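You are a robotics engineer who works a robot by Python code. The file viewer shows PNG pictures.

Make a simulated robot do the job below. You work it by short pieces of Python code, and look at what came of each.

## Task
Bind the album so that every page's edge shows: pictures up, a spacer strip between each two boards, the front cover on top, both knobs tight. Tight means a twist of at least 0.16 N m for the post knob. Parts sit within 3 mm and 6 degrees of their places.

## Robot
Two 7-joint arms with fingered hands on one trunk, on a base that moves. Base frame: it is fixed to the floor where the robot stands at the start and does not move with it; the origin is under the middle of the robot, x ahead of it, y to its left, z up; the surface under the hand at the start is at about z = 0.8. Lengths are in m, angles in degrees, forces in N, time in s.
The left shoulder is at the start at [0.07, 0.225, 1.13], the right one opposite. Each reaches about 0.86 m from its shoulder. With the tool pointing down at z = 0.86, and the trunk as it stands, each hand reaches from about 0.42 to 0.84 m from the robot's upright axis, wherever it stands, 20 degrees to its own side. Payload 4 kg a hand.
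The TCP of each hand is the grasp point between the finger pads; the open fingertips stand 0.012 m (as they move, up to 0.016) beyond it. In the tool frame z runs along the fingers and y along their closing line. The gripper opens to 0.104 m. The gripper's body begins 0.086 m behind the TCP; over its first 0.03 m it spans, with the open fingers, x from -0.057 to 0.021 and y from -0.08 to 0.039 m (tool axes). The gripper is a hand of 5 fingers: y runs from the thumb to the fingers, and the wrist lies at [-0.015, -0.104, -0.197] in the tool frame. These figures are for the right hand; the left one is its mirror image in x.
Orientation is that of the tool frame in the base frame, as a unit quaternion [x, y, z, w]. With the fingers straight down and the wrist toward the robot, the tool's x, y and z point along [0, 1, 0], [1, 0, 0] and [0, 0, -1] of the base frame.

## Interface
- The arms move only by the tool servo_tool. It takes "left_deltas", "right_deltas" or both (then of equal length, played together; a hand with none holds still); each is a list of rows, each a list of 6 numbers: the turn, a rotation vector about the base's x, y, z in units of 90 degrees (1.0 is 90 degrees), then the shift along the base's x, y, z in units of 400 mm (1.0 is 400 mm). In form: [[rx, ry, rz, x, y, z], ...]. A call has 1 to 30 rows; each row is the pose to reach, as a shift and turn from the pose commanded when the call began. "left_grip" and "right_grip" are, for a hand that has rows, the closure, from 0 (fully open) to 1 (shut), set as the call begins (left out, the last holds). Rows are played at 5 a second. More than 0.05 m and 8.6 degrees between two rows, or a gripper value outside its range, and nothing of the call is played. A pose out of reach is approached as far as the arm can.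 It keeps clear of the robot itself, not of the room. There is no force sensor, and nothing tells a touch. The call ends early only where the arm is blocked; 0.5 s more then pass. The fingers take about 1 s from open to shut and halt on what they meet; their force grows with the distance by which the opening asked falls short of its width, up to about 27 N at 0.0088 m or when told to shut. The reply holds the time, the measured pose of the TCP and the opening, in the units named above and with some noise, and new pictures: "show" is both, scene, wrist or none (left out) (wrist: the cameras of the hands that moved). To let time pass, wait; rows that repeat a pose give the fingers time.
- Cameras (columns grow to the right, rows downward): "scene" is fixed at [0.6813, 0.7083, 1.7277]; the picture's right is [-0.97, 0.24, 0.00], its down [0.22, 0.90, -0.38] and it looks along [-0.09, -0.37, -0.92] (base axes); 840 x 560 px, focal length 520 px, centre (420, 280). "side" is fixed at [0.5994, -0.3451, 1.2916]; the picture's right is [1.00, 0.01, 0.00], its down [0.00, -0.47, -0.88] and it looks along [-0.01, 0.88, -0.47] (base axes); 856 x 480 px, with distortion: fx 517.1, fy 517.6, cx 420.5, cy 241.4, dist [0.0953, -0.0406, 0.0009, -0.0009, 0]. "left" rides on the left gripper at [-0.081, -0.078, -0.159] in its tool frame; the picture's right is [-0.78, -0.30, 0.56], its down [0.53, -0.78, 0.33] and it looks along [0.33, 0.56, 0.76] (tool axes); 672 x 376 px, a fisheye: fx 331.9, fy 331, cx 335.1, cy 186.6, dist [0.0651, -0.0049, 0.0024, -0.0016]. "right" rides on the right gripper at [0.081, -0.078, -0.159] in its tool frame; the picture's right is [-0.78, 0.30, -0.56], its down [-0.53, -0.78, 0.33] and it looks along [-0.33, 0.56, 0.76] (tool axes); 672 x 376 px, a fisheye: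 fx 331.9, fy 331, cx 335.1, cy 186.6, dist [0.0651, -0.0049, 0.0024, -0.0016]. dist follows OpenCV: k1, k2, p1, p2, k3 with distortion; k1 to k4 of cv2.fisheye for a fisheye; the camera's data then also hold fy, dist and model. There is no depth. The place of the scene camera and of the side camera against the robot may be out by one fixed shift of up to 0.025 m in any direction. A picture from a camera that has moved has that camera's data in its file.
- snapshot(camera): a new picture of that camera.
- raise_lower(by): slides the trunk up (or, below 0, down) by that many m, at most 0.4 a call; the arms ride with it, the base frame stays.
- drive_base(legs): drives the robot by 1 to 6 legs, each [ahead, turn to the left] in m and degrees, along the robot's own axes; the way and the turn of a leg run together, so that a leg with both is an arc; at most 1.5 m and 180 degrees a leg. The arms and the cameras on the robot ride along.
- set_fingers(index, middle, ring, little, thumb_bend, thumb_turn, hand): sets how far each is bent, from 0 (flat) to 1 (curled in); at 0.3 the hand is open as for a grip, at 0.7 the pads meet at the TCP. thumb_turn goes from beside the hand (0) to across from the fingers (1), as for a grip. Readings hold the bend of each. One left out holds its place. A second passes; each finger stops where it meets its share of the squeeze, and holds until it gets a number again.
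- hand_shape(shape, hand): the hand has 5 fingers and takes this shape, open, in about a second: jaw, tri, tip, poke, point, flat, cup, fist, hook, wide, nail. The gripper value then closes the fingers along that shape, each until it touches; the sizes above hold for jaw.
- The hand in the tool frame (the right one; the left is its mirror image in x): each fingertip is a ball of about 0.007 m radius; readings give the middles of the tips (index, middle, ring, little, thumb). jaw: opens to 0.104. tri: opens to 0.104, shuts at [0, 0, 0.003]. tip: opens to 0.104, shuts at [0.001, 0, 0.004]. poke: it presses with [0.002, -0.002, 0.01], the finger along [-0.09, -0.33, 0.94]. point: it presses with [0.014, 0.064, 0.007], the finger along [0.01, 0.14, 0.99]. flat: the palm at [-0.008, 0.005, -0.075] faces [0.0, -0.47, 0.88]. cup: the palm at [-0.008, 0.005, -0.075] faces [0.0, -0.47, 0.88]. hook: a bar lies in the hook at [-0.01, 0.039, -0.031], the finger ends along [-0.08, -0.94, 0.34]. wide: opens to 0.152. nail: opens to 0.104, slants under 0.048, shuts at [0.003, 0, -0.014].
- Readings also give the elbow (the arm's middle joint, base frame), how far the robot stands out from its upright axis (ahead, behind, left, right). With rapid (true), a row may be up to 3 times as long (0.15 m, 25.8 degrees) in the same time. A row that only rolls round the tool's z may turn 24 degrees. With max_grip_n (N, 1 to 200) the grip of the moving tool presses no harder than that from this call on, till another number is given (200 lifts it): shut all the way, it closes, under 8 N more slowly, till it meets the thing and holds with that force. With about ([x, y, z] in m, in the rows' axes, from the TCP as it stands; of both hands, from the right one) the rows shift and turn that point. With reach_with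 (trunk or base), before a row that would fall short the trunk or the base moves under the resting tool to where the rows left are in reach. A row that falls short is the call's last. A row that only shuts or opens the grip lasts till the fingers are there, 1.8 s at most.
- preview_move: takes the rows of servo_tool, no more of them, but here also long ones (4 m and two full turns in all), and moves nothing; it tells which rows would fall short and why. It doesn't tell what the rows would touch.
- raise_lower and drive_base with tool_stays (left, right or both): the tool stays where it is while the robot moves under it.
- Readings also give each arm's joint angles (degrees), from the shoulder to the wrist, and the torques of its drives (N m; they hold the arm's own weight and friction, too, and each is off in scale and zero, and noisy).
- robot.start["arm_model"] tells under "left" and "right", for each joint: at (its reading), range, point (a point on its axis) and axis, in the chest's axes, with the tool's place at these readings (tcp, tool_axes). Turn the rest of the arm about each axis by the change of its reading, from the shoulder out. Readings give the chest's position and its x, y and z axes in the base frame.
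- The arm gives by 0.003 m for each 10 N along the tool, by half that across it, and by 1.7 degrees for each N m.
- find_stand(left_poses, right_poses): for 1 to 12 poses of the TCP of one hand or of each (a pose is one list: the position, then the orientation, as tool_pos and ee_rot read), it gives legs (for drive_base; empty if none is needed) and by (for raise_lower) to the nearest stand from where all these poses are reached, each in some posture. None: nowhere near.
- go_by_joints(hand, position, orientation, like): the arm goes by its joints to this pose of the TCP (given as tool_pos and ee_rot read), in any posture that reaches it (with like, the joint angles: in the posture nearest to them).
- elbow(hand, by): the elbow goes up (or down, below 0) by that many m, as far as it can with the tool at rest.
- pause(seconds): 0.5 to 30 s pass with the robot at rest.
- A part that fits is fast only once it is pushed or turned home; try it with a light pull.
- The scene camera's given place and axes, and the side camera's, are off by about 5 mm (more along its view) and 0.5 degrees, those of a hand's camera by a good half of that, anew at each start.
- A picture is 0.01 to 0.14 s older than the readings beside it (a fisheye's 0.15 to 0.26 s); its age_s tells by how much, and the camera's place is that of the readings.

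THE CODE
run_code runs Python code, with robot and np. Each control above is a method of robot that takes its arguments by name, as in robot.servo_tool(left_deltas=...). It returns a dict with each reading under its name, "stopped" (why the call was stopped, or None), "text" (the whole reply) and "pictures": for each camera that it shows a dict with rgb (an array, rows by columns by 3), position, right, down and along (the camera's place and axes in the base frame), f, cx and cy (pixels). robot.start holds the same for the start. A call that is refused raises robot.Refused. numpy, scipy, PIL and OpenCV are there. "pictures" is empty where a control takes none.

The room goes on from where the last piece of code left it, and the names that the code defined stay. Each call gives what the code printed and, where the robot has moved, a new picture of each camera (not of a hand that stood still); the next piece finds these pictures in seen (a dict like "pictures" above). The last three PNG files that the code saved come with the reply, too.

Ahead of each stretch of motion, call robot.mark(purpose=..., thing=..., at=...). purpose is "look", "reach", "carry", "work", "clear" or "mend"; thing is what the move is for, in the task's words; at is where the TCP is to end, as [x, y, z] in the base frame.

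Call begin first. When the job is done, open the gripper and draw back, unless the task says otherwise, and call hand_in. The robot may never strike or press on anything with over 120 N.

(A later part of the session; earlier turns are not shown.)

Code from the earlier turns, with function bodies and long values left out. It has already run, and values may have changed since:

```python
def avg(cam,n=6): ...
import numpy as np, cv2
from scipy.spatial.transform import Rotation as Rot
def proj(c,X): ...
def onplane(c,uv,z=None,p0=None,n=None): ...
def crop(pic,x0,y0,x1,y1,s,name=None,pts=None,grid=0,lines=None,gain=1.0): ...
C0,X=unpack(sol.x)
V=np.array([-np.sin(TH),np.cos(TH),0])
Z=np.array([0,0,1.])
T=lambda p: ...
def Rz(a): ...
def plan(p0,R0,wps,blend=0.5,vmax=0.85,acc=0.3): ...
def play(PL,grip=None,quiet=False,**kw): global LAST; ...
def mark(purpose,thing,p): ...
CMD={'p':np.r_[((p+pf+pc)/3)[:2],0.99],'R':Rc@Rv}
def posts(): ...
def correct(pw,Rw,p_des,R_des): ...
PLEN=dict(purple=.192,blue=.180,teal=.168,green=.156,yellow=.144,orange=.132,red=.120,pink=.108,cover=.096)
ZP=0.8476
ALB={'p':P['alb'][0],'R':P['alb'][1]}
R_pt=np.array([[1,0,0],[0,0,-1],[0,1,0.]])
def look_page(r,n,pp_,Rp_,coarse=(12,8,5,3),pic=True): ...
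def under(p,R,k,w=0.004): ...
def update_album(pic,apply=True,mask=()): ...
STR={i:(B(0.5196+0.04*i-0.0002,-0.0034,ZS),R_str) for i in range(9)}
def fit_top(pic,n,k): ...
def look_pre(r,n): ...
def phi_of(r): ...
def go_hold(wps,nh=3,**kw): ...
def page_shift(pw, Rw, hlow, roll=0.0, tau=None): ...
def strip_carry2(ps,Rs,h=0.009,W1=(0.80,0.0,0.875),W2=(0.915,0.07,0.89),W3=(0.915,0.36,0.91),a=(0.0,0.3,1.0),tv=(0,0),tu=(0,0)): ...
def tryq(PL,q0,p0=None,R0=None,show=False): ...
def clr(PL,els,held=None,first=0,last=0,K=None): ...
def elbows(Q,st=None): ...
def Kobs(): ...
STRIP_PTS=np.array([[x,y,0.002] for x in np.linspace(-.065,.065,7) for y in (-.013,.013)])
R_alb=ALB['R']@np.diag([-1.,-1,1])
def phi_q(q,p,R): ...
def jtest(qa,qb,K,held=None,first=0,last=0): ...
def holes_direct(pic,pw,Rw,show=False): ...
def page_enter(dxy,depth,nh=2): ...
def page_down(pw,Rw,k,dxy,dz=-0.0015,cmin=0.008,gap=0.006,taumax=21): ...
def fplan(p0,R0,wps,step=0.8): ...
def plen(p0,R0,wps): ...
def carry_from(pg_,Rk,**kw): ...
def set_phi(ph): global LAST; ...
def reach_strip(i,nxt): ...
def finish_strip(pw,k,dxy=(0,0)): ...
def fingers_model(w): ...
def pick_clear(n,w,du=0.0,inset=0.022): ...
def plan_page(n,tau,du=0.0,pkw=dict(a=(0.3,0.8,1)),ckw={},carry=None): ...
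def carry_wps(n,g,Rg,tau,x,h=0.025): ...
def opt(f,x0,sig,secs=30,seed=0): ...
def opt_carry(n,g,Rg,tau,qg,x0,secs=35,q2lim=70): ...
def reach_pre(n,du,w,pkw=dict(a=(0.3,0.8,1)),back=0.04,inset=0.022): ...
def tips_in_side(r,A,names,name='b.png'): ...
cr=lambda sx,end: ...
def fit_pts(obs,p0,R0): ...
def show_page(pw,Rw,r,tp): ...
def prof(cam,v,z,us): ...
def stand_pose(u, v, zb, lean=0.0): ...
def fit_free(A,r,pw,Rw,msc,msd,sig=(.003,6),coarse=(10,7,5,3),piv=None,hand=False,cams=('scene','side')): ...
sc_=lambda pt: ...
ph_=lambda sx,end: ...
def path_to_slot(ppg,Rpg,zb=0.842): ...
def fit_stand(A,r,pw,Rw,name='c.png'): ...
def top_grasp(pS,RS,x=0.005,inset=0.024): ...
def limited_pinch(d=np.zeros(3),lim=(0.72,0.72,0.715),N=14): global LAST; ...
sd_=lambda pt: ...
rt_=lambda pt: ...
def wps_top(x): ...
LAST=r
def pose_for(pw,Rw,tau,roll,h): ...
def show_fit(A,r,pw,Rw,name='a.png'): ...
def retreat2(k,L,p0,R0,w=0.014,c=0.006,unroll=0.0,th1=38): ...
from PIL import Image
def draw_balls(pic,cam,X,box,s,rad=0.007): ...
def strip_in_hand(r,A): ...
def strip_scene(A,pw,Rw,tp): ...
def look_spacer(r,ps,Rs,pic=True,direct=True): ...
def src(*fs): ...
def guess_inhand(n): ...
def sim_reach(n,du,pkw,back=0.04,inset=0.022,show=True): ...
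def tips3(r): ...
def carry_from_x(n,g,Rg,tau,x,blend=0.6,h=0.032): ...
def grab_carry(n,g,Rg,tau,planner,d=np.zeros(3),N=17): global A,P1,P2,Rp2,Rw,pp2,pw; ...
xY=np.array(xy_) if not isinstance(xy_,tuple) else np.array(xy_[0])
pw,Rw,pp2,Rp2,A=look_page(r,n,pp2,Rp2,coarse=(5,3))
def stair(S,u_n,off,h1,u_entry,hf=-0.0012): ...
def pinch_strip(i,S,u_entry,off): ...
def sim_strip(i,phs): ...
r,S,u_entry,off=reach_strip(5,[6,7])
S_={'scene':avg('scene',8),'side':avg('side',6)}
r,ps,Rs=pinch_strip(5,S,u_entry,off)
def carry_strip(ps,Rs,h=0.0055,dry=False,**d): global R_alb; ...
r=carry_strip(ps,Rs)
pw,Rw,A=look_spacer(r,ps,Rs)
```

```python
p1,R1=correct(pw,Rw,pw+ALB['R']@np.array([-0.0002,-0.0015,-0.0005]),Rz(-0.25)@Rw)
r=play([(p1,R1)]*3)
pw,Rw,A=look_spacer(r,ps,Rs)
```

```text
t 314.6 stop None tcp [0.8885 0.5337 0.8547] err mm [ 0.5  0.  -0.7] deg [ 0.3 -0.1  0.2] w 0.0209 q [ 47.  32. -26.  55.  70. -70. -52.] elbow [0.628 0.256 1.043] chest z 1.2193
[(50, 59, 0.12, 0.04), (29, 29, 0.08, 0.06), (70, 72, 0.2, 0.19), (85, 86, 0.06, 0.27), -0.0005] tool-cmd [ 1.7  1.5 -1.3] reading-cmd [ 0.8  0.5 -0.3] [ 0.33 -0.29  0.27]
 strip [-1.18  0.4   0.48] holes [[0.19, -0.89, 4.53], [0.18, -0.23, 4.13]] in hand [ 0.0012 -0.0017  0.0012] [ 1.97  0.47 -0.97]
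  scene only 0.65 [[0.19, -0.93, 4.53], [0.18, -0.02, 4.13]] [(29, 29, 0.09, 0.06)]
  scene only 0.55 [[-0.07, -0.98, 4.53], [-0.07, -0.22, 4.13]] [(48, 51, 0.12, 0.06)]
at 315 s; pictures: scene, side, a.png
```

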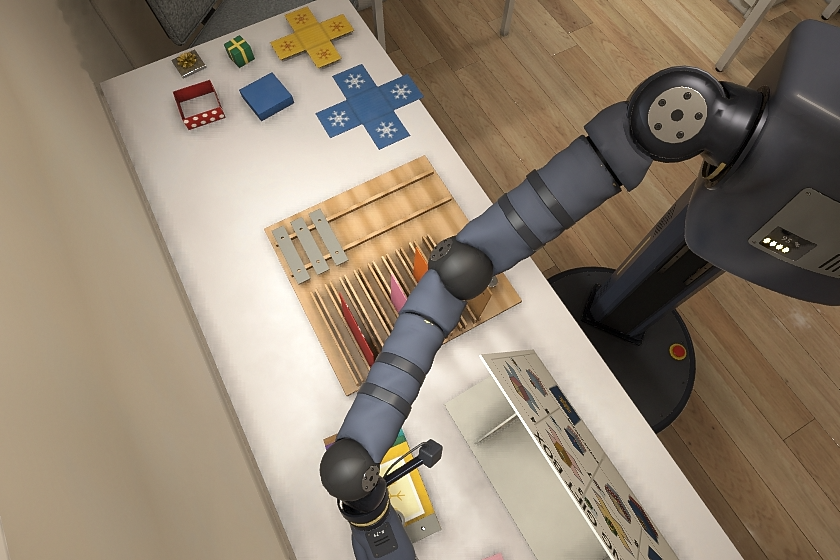

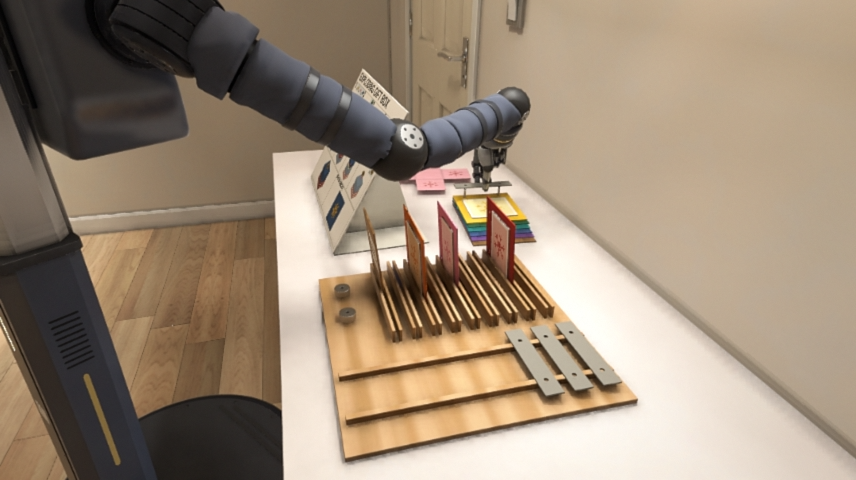

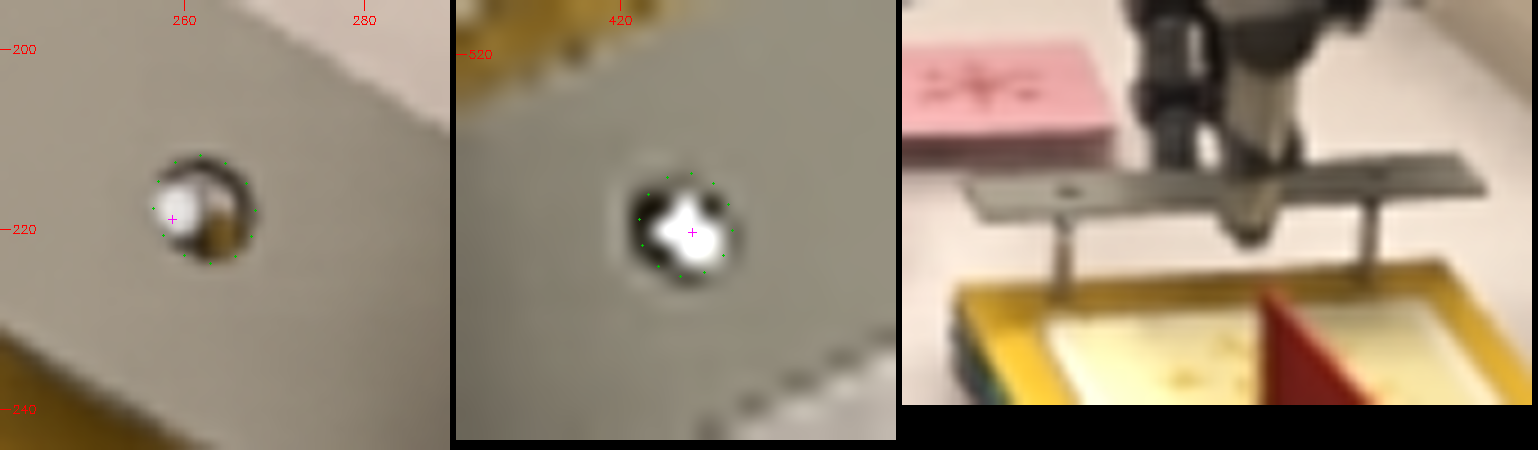

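```python
r=page_enter((-0.85,0.55),0.012)
print(r['right_fingertips'])
pw,Rw,A=look_spacer(r,ps,Rs)
```

```text
t 316.7 stop None tcp [0.8866 0.5361 0.845 ] err mm [-0.6  1.8  1.6] deg [ 0.3 -0.3  0.2] w 0.0223 q [ 47.  32. -26.  54.  70. -69. -53.] elbow [0.628 0.257 1.037] chest z 1.2193
[[0.009, 0.0169, 0.0038], [-0.0087, 0.0176, 0.0044], [-0.0254, -0.0036, -0.0651], [-0.0369, -0.0055, -0.0696], [0.0001, -0.0193, 0.0027]]
[(54, 58, 0.17, 0.08), (29, 29, 0.08, 0.02), (72, 72, 0.17, 0.07), (74, 74, 0.06, 0.28), -0.0004] tool-cmd [ 1.   1.8 -0.4] reading-cmd [-0.1  1.2  1. ] [ 0.29 -0.31  0.25]
 strip [-0.24  0.14  0.49] holes [[-0.99, -0.39, -5.7], [-0.99, 0.29, -5.86]] in hand [ 0.0009 -0.002   0.0001] [ 0.97  0.34 -0.99]
  scene only 0.11 [[-0.99, -0.43, -5.7], [-0.99, -0.28, -5.86]] [(29, 29, 0.08, 0.01)]
  scene only 0.1 [[-1.21, -0.46, -5.7], [-1.21, -0.32, -5.86]] [(50, 51, 0.11, 0.02)]
at 317 s; pictures: scene, right, side, a.png
```

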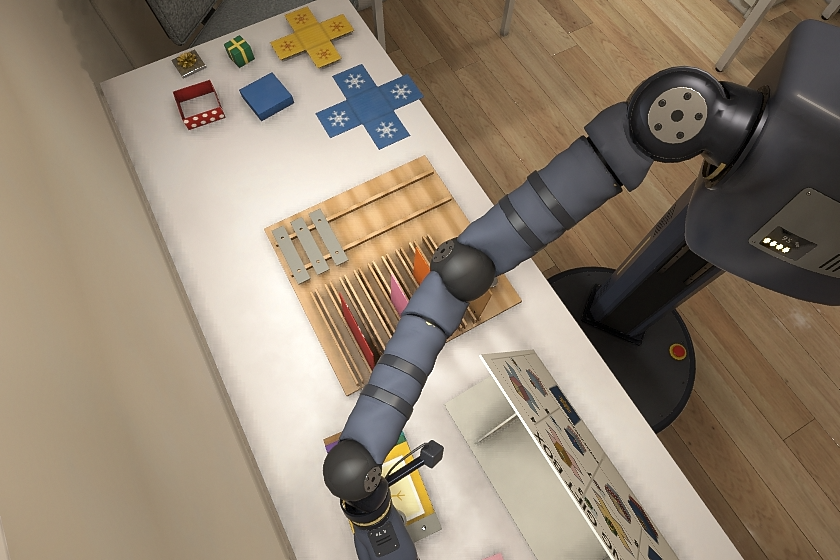

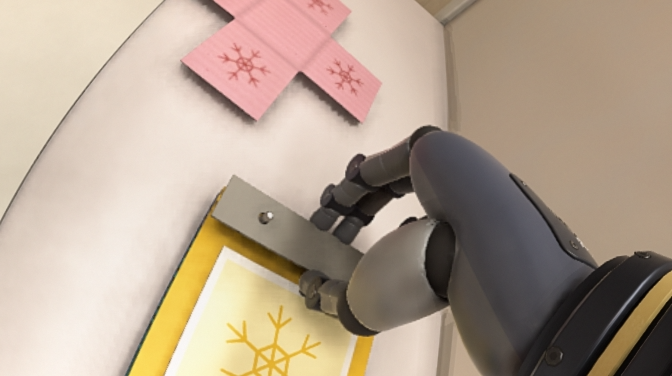

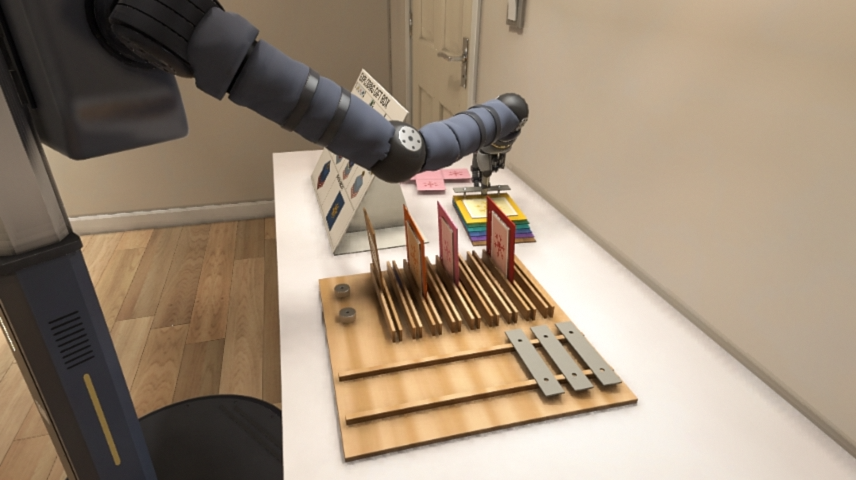

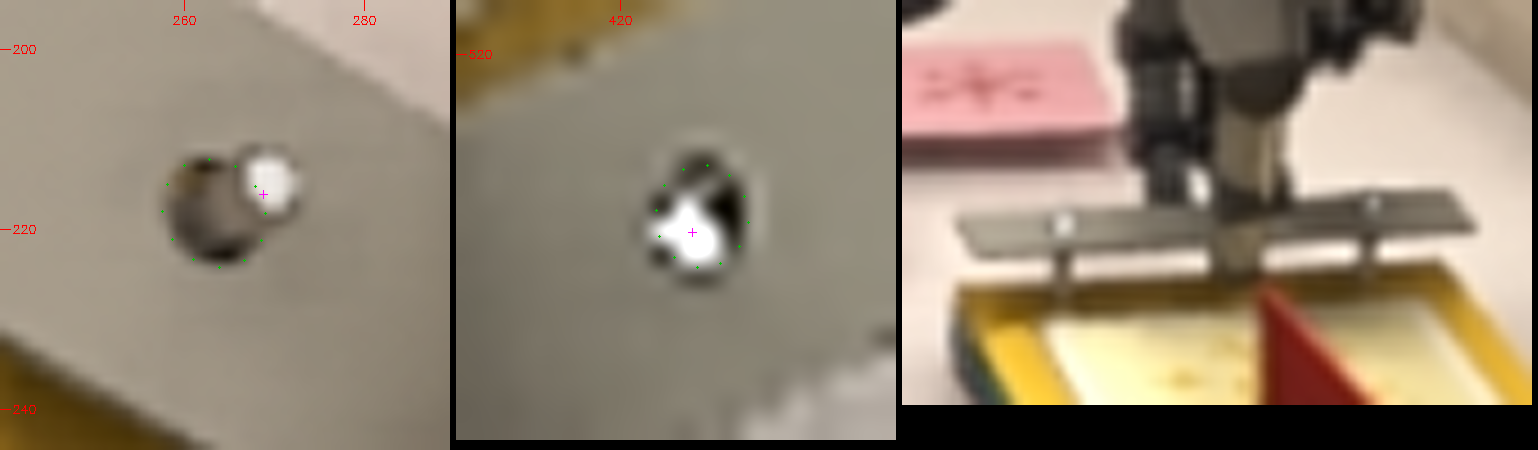

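```python
k=6
r=finish_strip(pw+0.001*Z,6,(0.15,0.3))
print(np.round(r['right_joint angles']),phi_of(r))
n='orange'; INSET=0.022
print(pick_clear(n,0.016,0,0.022))
for pkw in (dict(a=(0.3,0.8,1)),dict(a=(0.3,0.8,1),z2=1.02,v2=0.15),dict(a=(0.35,0.85,1),W1=(0.89,0.36,0.97),W2=(0.78,0.16,1.01))):
    g,Rg,qg=sim_reach(n,0,pkw,inset=0.022)
```

```text
t 318.3 stop None tcp [0.8868 0.5348 0.839 ] err mm [-0.5  0.2 -0.4] deg [ 0.2 -0.1  0.2] w 0.0193 q [ 47.  32. -26.  54.  70. -68. -53.] elbow [0.631 0.26  1.034] chest z 1.2193
t 321.1 stop None tcp [0.8879 0.5354 0.8846] err mm [ 0.5  0.7 -0.4] deg [ 0.3 -0.3  0.2] w 0.0337 q [ 48.  34. -26.  59.  69. -73. -48.] elbow [0.638 0.253 1.048] chest z 1.2193
[ 48.  34. -26.  59.  69. -73. -48.] 42.0
{'fingers-orange': np.float64(5.3), 'thumb-orange': np.float64(5.2)}
{'a': (0.3, 0.8, 1)} 21 [[-31, 12, 59, 88, 127, -77, -12], [-31, 12, 59, 88, 127, -77, -12], [-27, 10, 63, 88, 122, -81, -10]] maxq2 52 minq6 -85 {'hand-rack': (0.026, 17)}
{'a': (0.3, 0.8, 1), 'z2': 1.02, 'v2': 0.15} 21 [[-31, 11, 60, 88, 126, -78, -12], [-30, 11, 60, 88, 126, -78, -12], [-27, 9, 64, 88, 121, -82, -9]] maxq2 53 minq6 -86 {'hand-rack': (0.028, 17)}
{'a': (0.35, 0.85, 1), 'W1': (0.89, 0.36, 0.97), 'W2': (0.78, 0.16, 1.01)} 21 [[-31, 12, 59, 88, 127, -78, -12], [-31, 12, 59, 88, 126, -78, -12], [-27, 10, 63, 88, 122, -81, -10]] maxq2 52 minq6 -85 {'hand-rack': (0.027, 17)}
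at 321 s; pictures: scene, right, side, a.png
```

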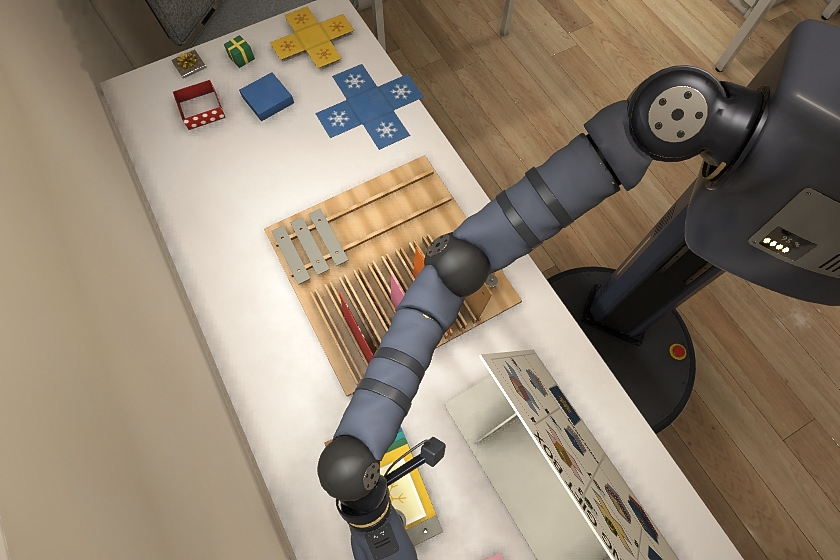

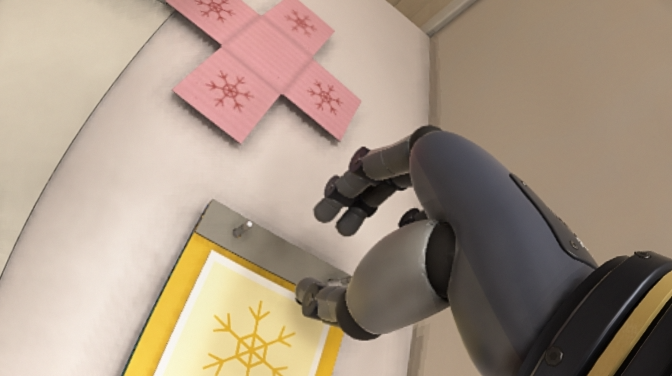

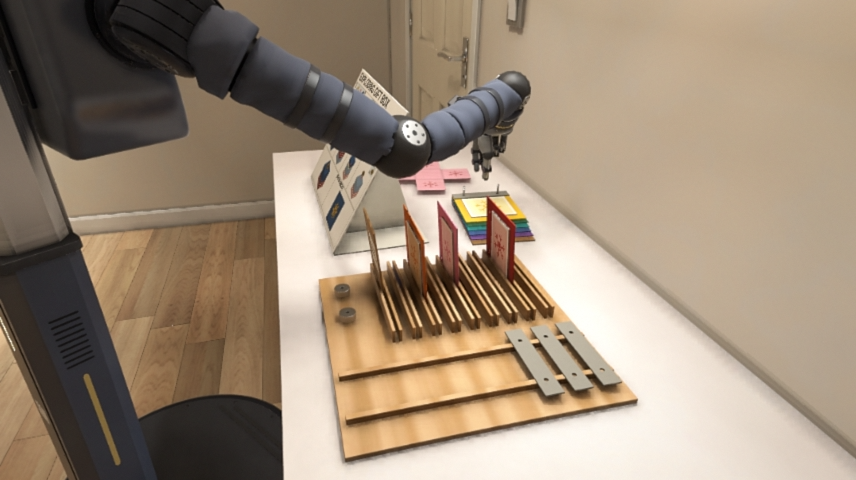

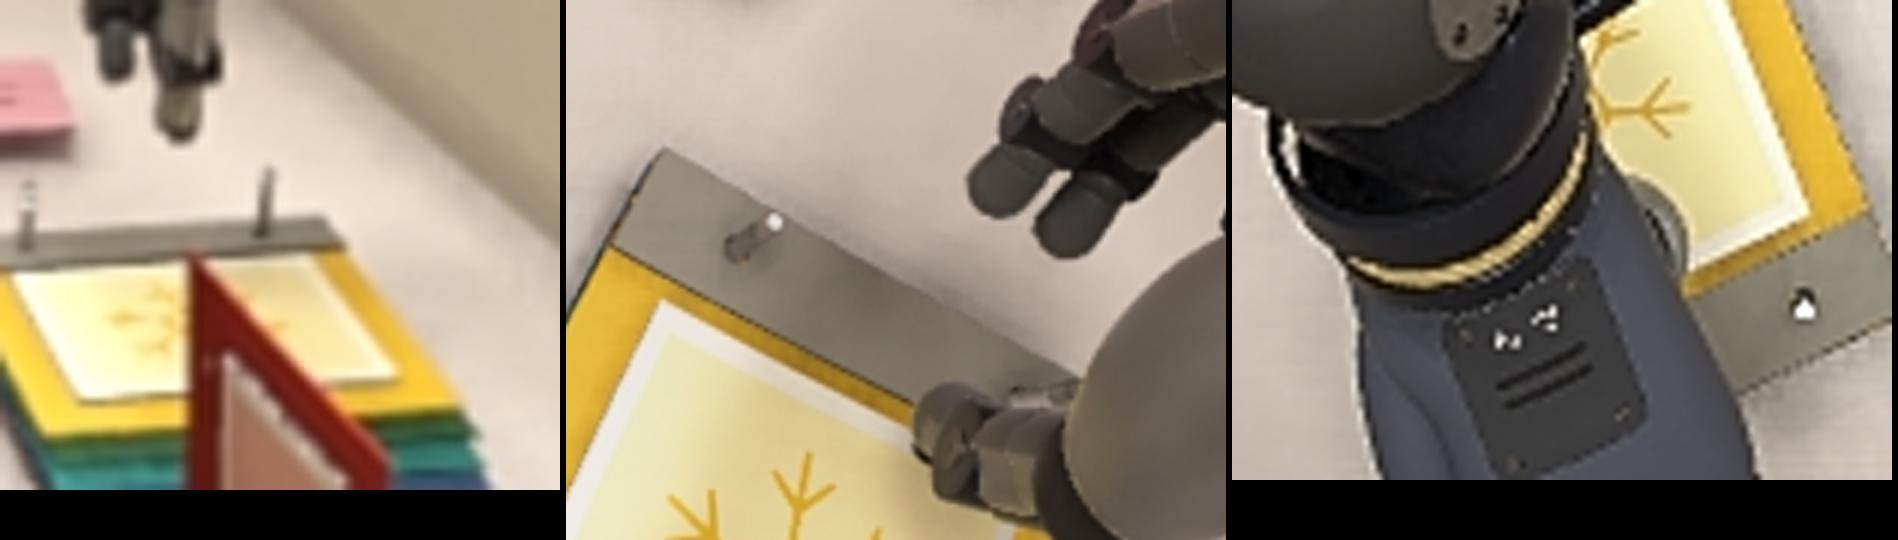

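```python
r,g,Rg=reach_pre('orange',0,0.016,inset=0.022)
A=look_pre(r,'orange'); tips_in_side(r,A,['orange','pink'])
S_={'scene':avg('scene',8)}; update_album(S_['scene']); ALB['p']+=0.00015*V
```

```text
reach 21 [[-32, 16, 62, 81, 129, -82, -14], [-32, 16, 62, 81, 129, -82, -13], [-29, 14, 65, 81, 125, -85, -11]] {'hand-rack': (0.026, 17)}
t 325.9 stop None tcp [0.651  0.1334 0.8996] err mm [ 0.9  0.1 -0.4] deg [-0.2 -0.1 -0. ] w 0.0152 q [-32.  16.  61.  81. 130. -81. -14.] elbow [0.286 0.088 0.949] chest z 1.2195
[[0.0092, 0.0154, 0.0043], [-0.0094, 0.015, 0.004], [-0.0248, -0.007, -0.0549], [-0.0371, -0.008, -0.0618], [0.0005, -0.0159, 0.0025]]
tips [[0.665, 0.1377, 0.91], [0.6659, 0.1374, 0.8914], [0.6344, 0.1359, 0.8992]]
orange face at z=.9 [0.65   0.1513 0.9   ]
pink face at z=.9 [0.71   0.1753 0.9   ]
Traceback (most recent call last):
  File "code205", line 4, in <module>
    S_={'scene':avg('scene',8)}; update_album(S_['scene']); ALB['p']+=0.00015*V
                                 ~~~~~~~~~~~~^^^^^^^^^^^^^
ValueError: cannot convert float NaN to integer
at 326 s; pictures: scene, right, side, a.png, b.png
```

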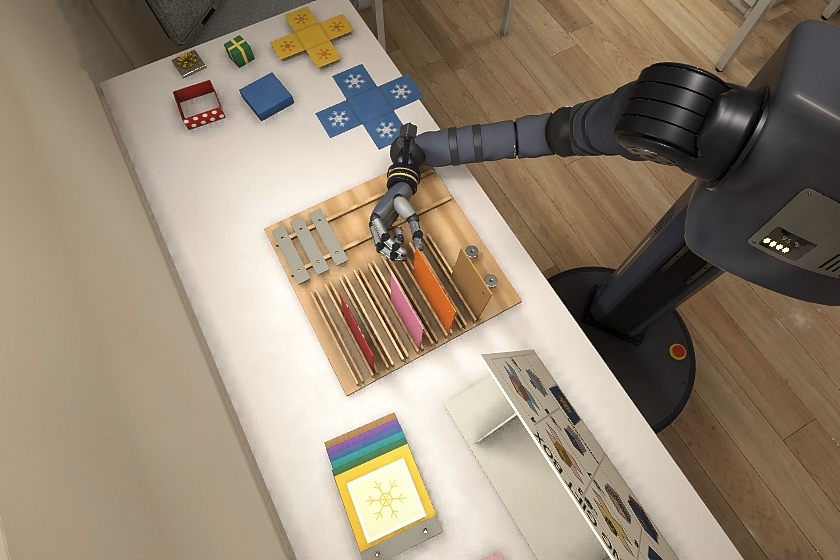

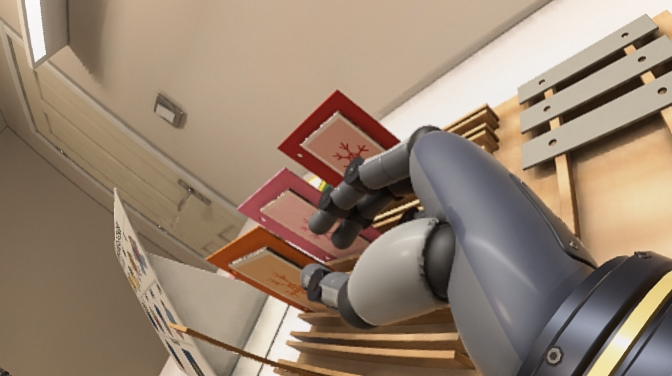

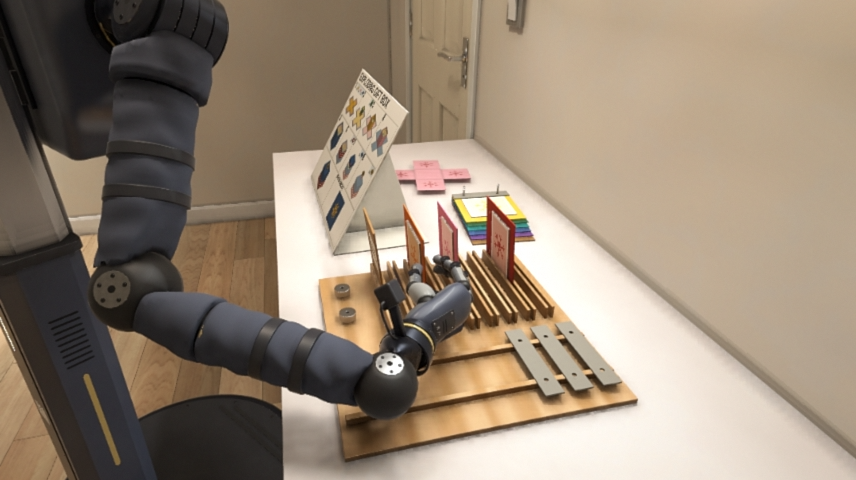

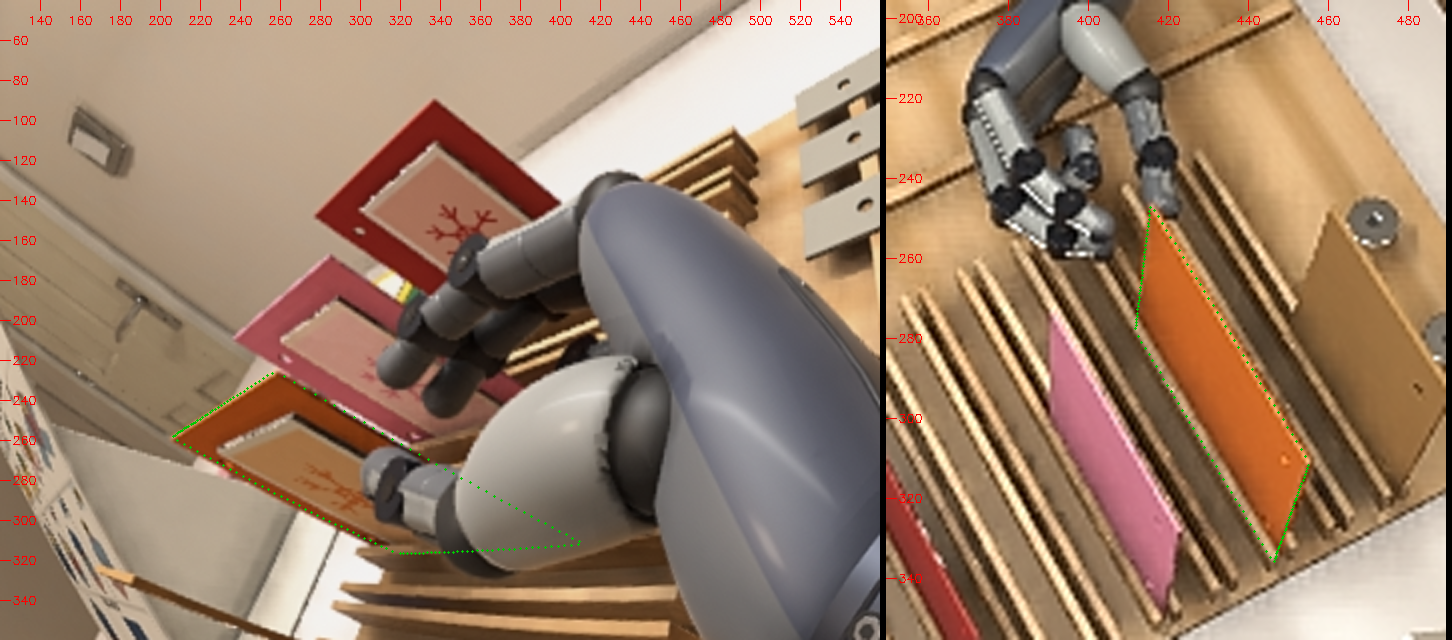

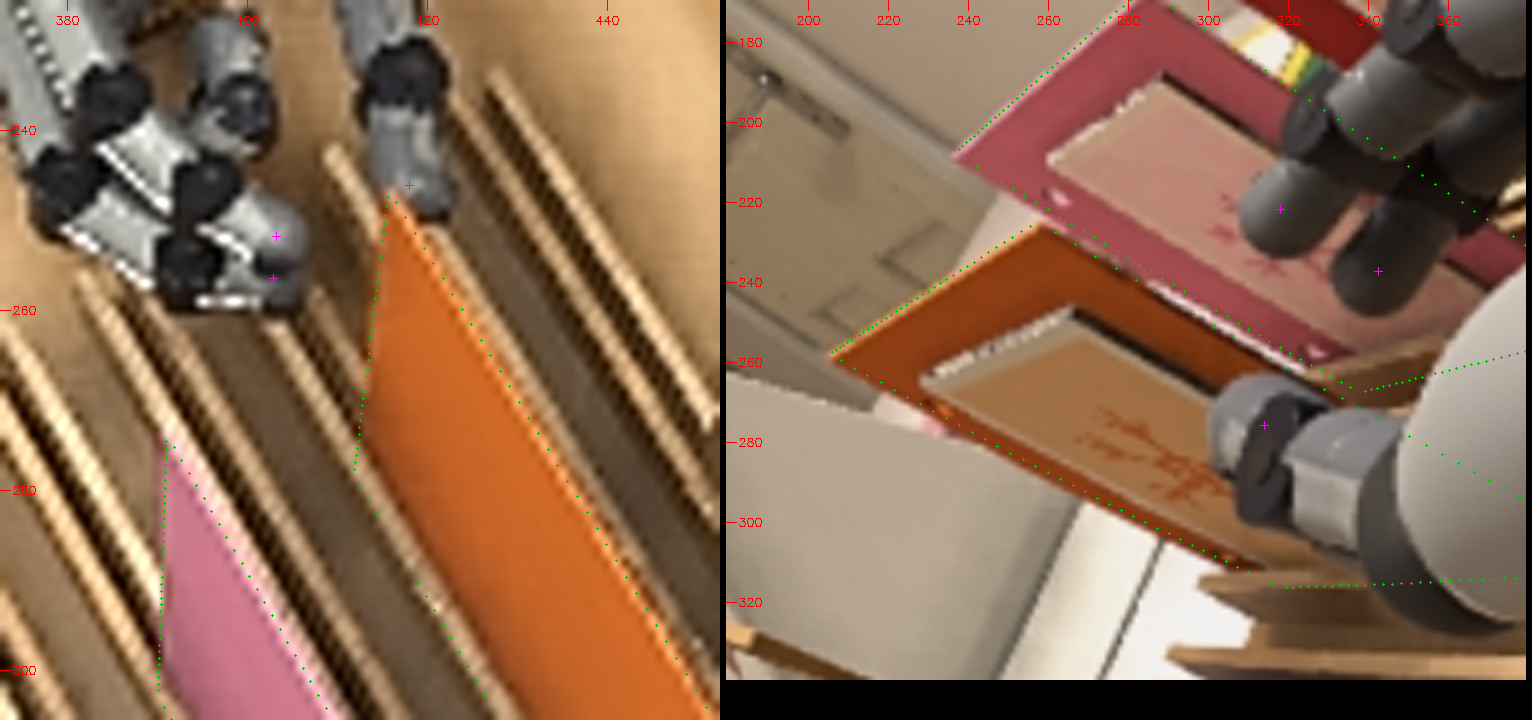

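```python
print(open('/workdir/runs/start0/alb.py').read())
print(T(ALB['p']),proj(C0['scene'],np.array(posts())))
Image.fromarray(crop(S_['scene'],355,505,450,560,14)).save('c.png') if isinstance(crop(S_['scene'],355,505,450,560,14),np.ndarray) else None
```

```text
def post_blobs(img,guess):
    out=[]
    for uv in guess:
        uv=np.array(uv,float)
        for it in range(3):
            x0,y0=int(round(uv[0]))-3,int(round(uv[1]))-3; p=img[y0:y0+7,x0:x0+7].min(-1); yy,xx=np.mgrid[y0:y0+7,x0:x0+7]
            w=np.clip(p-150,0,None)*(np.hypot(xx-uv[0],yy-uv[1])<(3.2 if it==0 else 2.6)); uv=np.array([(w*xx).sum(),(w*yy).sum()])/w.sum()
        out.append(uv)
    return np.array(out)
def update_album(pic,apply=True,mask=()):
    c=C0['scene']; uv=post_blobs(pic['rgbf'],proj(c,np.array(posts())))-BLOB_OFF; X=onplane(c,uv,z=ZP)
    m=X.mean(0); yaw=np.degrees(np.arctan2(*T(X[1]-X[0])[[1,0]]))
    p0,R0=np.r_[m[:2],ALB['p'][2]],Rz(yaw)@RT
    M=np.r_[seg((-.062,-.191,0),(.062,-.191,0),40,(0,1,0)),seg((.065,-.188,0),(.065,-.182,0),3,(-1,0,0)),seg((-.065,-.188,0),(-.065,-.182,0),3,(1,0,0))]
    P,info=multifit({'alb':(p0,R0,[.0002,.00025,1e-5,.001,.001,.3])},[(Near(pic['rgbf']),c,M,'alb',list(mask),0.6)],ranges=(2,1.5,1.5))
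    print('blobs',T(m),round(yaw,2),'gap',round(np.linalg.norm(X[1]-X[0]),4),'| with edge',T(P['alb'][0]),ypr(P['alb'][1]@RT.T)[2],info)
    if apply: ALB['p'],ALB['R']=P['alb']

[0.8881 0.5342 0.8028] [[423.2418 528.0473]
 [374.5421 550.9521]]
at 326 s; pictures: c.png
```

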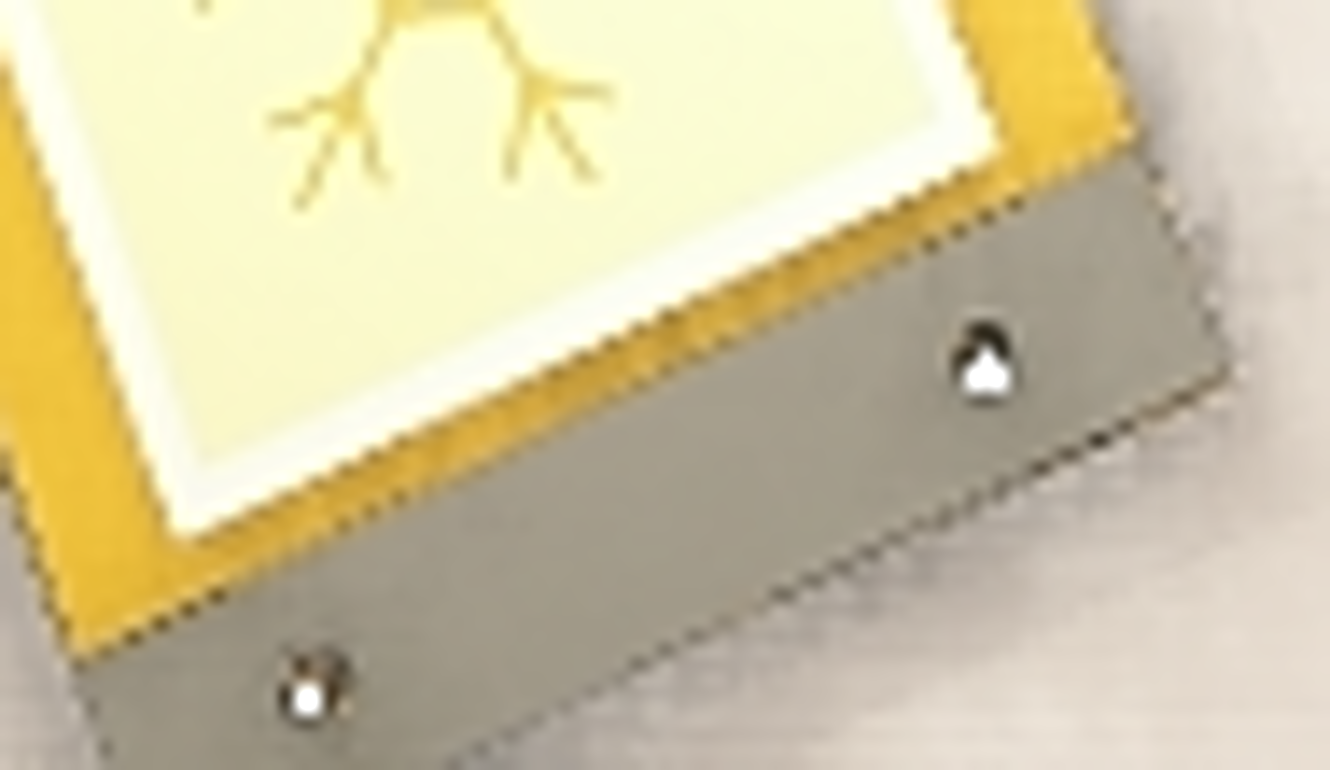

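```python
X=onplane(C0['scene'],np.array([[425,531.1],[376.5,554.4]]),z=ZP); ALB['p']=np.r_[X.mean(0)[:2],ALB['p'][2]]
update_album(S_['scene']); ALB['p']+=0.00015*V
TOP=fit_top(S_['scene'],'yellow',5)
PLa=plan(CMD['p'],CMD['R'],[(g,Rg,0.3)]); qg=tryq(PLa,r['right_joint angles'])[1][0][-1]; print(np.round(qg))
tau=14
def guess_inhand(n): return np.array([-0.029,-0.005 if n!='cover' else -0.002,PLEN[n]-0.013-INSET]),Rot.from_rotvec(np.radians([4.0,-0.3,-1])).as_matrix()@R_pt
x0=xY.copy(); x0[1]=0.76; x0[3]=1.07
xO=np.array(opt_carry('orange',g,Rg,tau,qg,x0,secs=50))
```

```text
blobs [0.8878 0.5397 0.8476] -5.77 gap 0.08 | with edge [0.8878 0.5394 0.8028] -5.84 [(46, 46, 0.08, 0.28)]
top page [-0.3895 -1.0538 -0.0001] [-0.   -0.    0.27] [(215, 220, 0.14, -0.06)]
[-32.  12.  59.  88. 128. -77. -13.]
547 evals (np.float64(23.069856502234163), np.float64(20.2), 0, 70, [38.0, 57.0, -35.0, 70.0, 91.0, -66.0, 126.0]) [0.149, 0.745, 0.18, 1.147, 0.319, 0.942, 0.242, 0.946, 0.357, -1.855, -13.875]
at 326 s; pictures: none, as the robot has not moved
```

```python
x0=np.array([0.15,0.80,0.19,1.07,0.15,0.925,0.29,0.965,0.42,0,-3.])
xO2=np.array(opt_carry('orange',g,Rg,tau,qg,x0,secs=50))
```

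```text
860 evals (np.float64(18.8189235282014), np.float64(15.9), 0, 70, [39.0, 58.0, -39.0, 70.0, 93.0, -65.0, 126.0]) [0.142, 0.819, 0.218, 1.071, 0.148, 0.939, 0.319, 0.929, 0.531, 0.475, -11.296]
at 326 s; pictures: none, as the robot has not moved
```

```python
n='orange'; k=6
r=grab_carry(n,g,Rg,tau,lambda g_,R_:carry_from_x(n,g_,R_,tau,xO2,h=0.03))
print(holes_direct(A['scene'],pw,Rw))
```

```text
8 22 [[39, 57, -36, 71, 92, -66, 127], [39, 57, -36, 71, 92, -66, 127], [33, 51, -21, 71, 82, -74, 126]] maxq2 69 {'hand-rack': (0.032, 8), 'held-rack': (0.021, 2), 'held-posts': (0.024, 19)}
t 327.1 stop None tcp [0.6505 0.1747 0.9   ] err mm [0.5 1.4 0. ] deg [-0.2 -0.1 -0. ] w 0.0152 q [-32.  12.  58.  88. 128. -76. -13.] elbow [0.273 0.103 0.943] chest z 1.2196
t 328.8 stop None tcp [0.6506 0.1742 0.9   ] err mm [0.6 0.9 0. ] deg [-0.2 -0.1 -0. ] w 0.0 q [-32.  12.  58.  88. 128. -76. -13.] elbow [0.273 0.103 0.943] chest z 1.2196
tips [[8.6, 6.5, 3.9], [-6.0, 4.7, 4.0], [0.9, -8.9, 3.6]] roll 7 pitch 1 [0.7, 0.7, 1.0, 1.0, 0.7, 1.0]
t 330.7 stop None tcp [0.6483 0.1731 1.0394] err mm [-0.5 -0.2 -2.4] deg [-0.2 -0.1  0. ] w 0.0 q [-41.  15.  67. 110. 132. -67.   7.] elbow [0.251 0.065 0.976] chest z 1.2195
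tips [[8.1, 6.3, 5.6], [-6.4, 4.9, 4.3], [0.9, -8.9, 3.6]] roll 6 pitch 5 [0.69, 0.7, 1.0, 1.0, 0.7, 1.0]
t 335.8 stop None tcp [0.9065 0.4428 0.9018] err mm [-0.  -0.5 -1.5] deg [-0.1 -0.2  0.2] w 0.0 q [ 39.  57. -36.  70.  92. -66. 126.] elbow [0.616 0.122 1.082] chest z 1.2202
tips [[8.1, 6.3, 5.6], [-6.4, 4.9, 4.3], [1.6, -7.0, 2.8]] roll 6 pitch 10 [0.69, 0.7, 1.0, 1.0, 0.7, 1.0]
[(65, 66, 0.2, 0.14), (136, 137, 0.13, 0.14)] tool [0.9071 0.4437 0.9015] shift [ 0.0008  0.0001 -0.0004]
 page [0.886  0.5404 0.8824] [-13.05   7.03   1.34] holes [[-1.65, 0.11, 38.82], [-2.27, 0.84, 28.9]] in hand [-0.0311 -0.0105  0.0954] [ 4.95 -2.52  5.76]
Traceback (most recent call last):
  File "code209", line 4, in <module>
    print(holes_direct(A['scene'],pw,Rw))
          ~~~~~~~~~~~~^^^^^^^^^^^^^^^^^^
  File "code123", line 8, in holes_direct
    rr=np.hypot(xx-uv[0],yy-uv[1]); ref=np.median(ch[(rr>4)&(rr<5.5)],axis=0); w=(1-ch@ref/(ref@ref))*np.clip(4.2-rr,0,1)
                                                  ~~^^^^^^^^^^^^^^^^^
IndexError: boolean index did not match indexed array along axis 0; size of axis is 9 but size of corresponding boolean axis is 13
at 336 s; pictures: scene, right, side, a.png
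```

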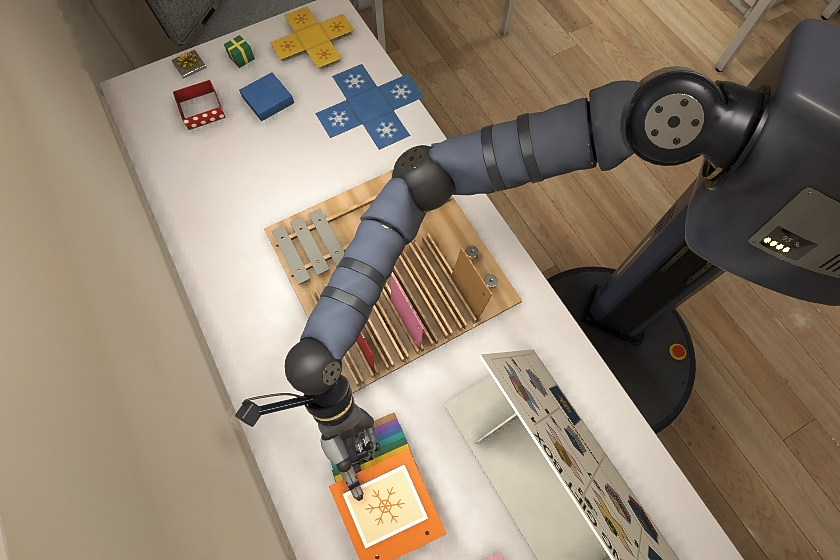

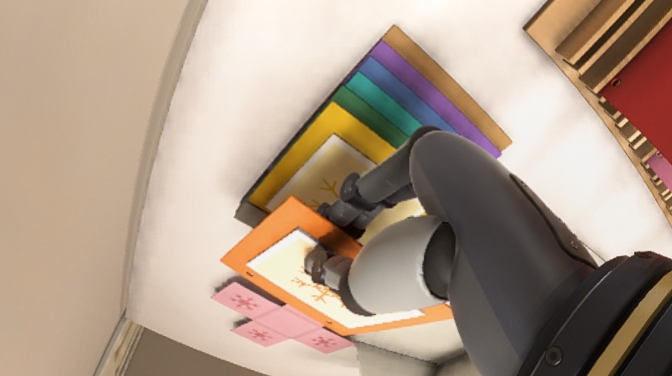

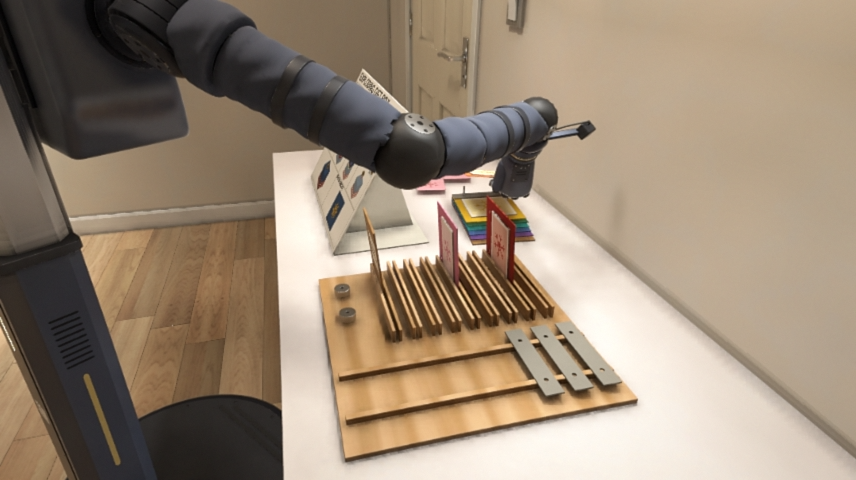

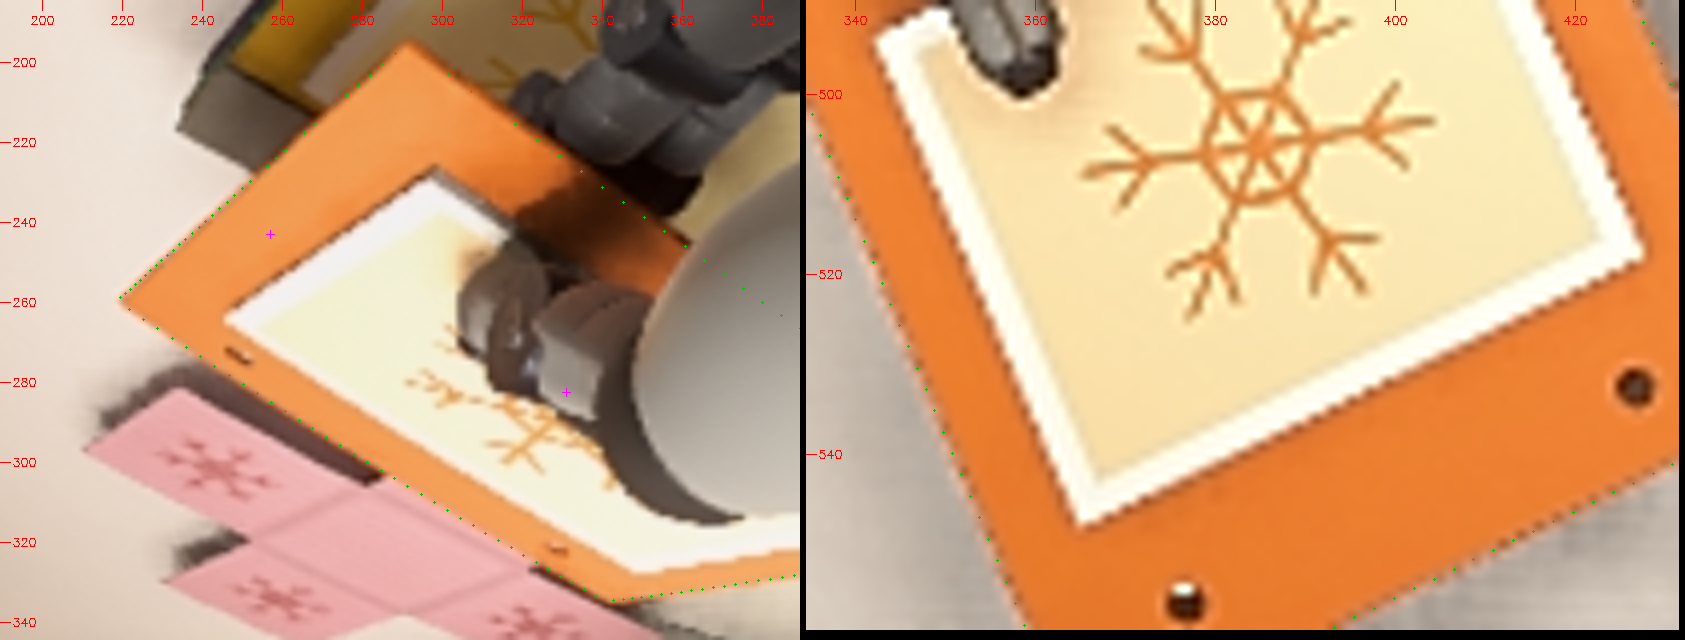

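```python
def holes_direct(pic,pw,Rw,show=False):
    c=C0['scene']; img=pic['rgbf']; out=[]; H0=img.shape[0]
    H=sorted([pw+Rw@np.array([s*.04,0,-0.0007]) for s in (-1,1)],key=lambda h:T(h)[0])
    for h,p in zip(H,posts()):
        uv=proj(c,[h])[0]; x0,y0=int(round(uv[0]))-6,int(round(uv[1]))-6; P=img[y0:min(H0,y0+13),x0:x0+13]; yy,xx=np.mgrid[y0:min(H0,y0+13),x0:x0+13]
        ch=P-P.mean(-1,keepdims=True)
        for it in range(3):
            rr=np.hypot(xx-uv[0],yy-uv[1]); ref=np.median(ch[(rr>4)&(rr<5.5)],axis=0); w=(1-ch@ref/(ref@ref))*np.clip(4.2-rr,0,1)
            uv=np.array([(w*xx).sum(),(w*yy).sum()])/w.sum()
        X=onplane(c,[uv],z=h[2])[0]; out.append((ALB['R'].T@(X-p))[:2]*1000)
    return np.round(out,2)
print(holes_direct(A['scene'],pw,Rw))
def to_entry(tau,hlow=0.0042,depth=0.012):
    global r,pw,Rw,pp2,Rp2,A
    p1,R1=page_shift(pw,Rw,hlow,roll=1.0,tau=tau)
    print('under at entry',under(p1,R1,k),'deeper',under(p1-depth*Z,R1,k))
    PL=plan(CMD['p'],CMD['R'],[(p1,R1,0.3)]); PL2=PL+[(p1-depth*Z,R1)]; o=tryq(PL2,r['right_joint angles'])[1][0]; print(np.round(o[-1]),{k_:v for k_,v in clr(PL2,elbows(o),None,0,0,Kobs()).items() if v[0]<0.05})
    assert under(p1-depth*Z,R1,k).min()>0.005
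    mark('carry',n+' page' if n!='cover' else 'front cover',p1)
    r=go_hold([(p1,R1,0.3)],3); tips3(r)
    pw,Rw,pp2,Rp2,A=look_page(r,n,pp2,Rp2,coarse=(5,3)); print(holes_direct(A['scene'],pw,Rw))
to_entry(14)
```

```text
[[-1.72  0.29]
 [-2.38  0.68]]
under at entry [0.0372 0.0259 0.022  0.058 ] deeper [0.0252 0.0139 0.01   0.046 ]
[ 34.  57. -38.  73.  87. -56. 126.] {'hand-rack': (0.048, 4)}
t 337.3 stop None tcp [0.9038 0.4444 0.8792] err mm [-0.9  1.2  0.4] deg [-0.   0.2 -0.3] w 0.0 q [ 34.  58. -37.  75.  87. -57. 128.] elbow [0.607 0.111 1.078] chest z 1.2202
tips [[8.1, 6.3, 5.6], [-6.4, 4.9, 4.3], [1.4, -7.6, 3.0]] roll 6 pitch 8 [0.69, 0.7, 1.0, 1.0, 0.7, 1.0]
[(66, 70, 0.16, 0.05), (133, 141, 0.1, 0.07)] tool [0.9049 0.4428 0.8786] shift [ 0.0012 -0.001  -0.0004]
 page [0.8882 0.5395 0.8535] [-13.6   -1.46  -0.49] holes [[0.43, -0.03, 3.92], [0.4, -0.47, 6.02]] in hand [-0.0306 -0.0095  0.0961] [ 5.29 -1.94  4.1 ]
[[ 0.19  0.02]
 [ 0.02 -0.23]]
at 337 s; pictures: scene, right, side, a.png
```

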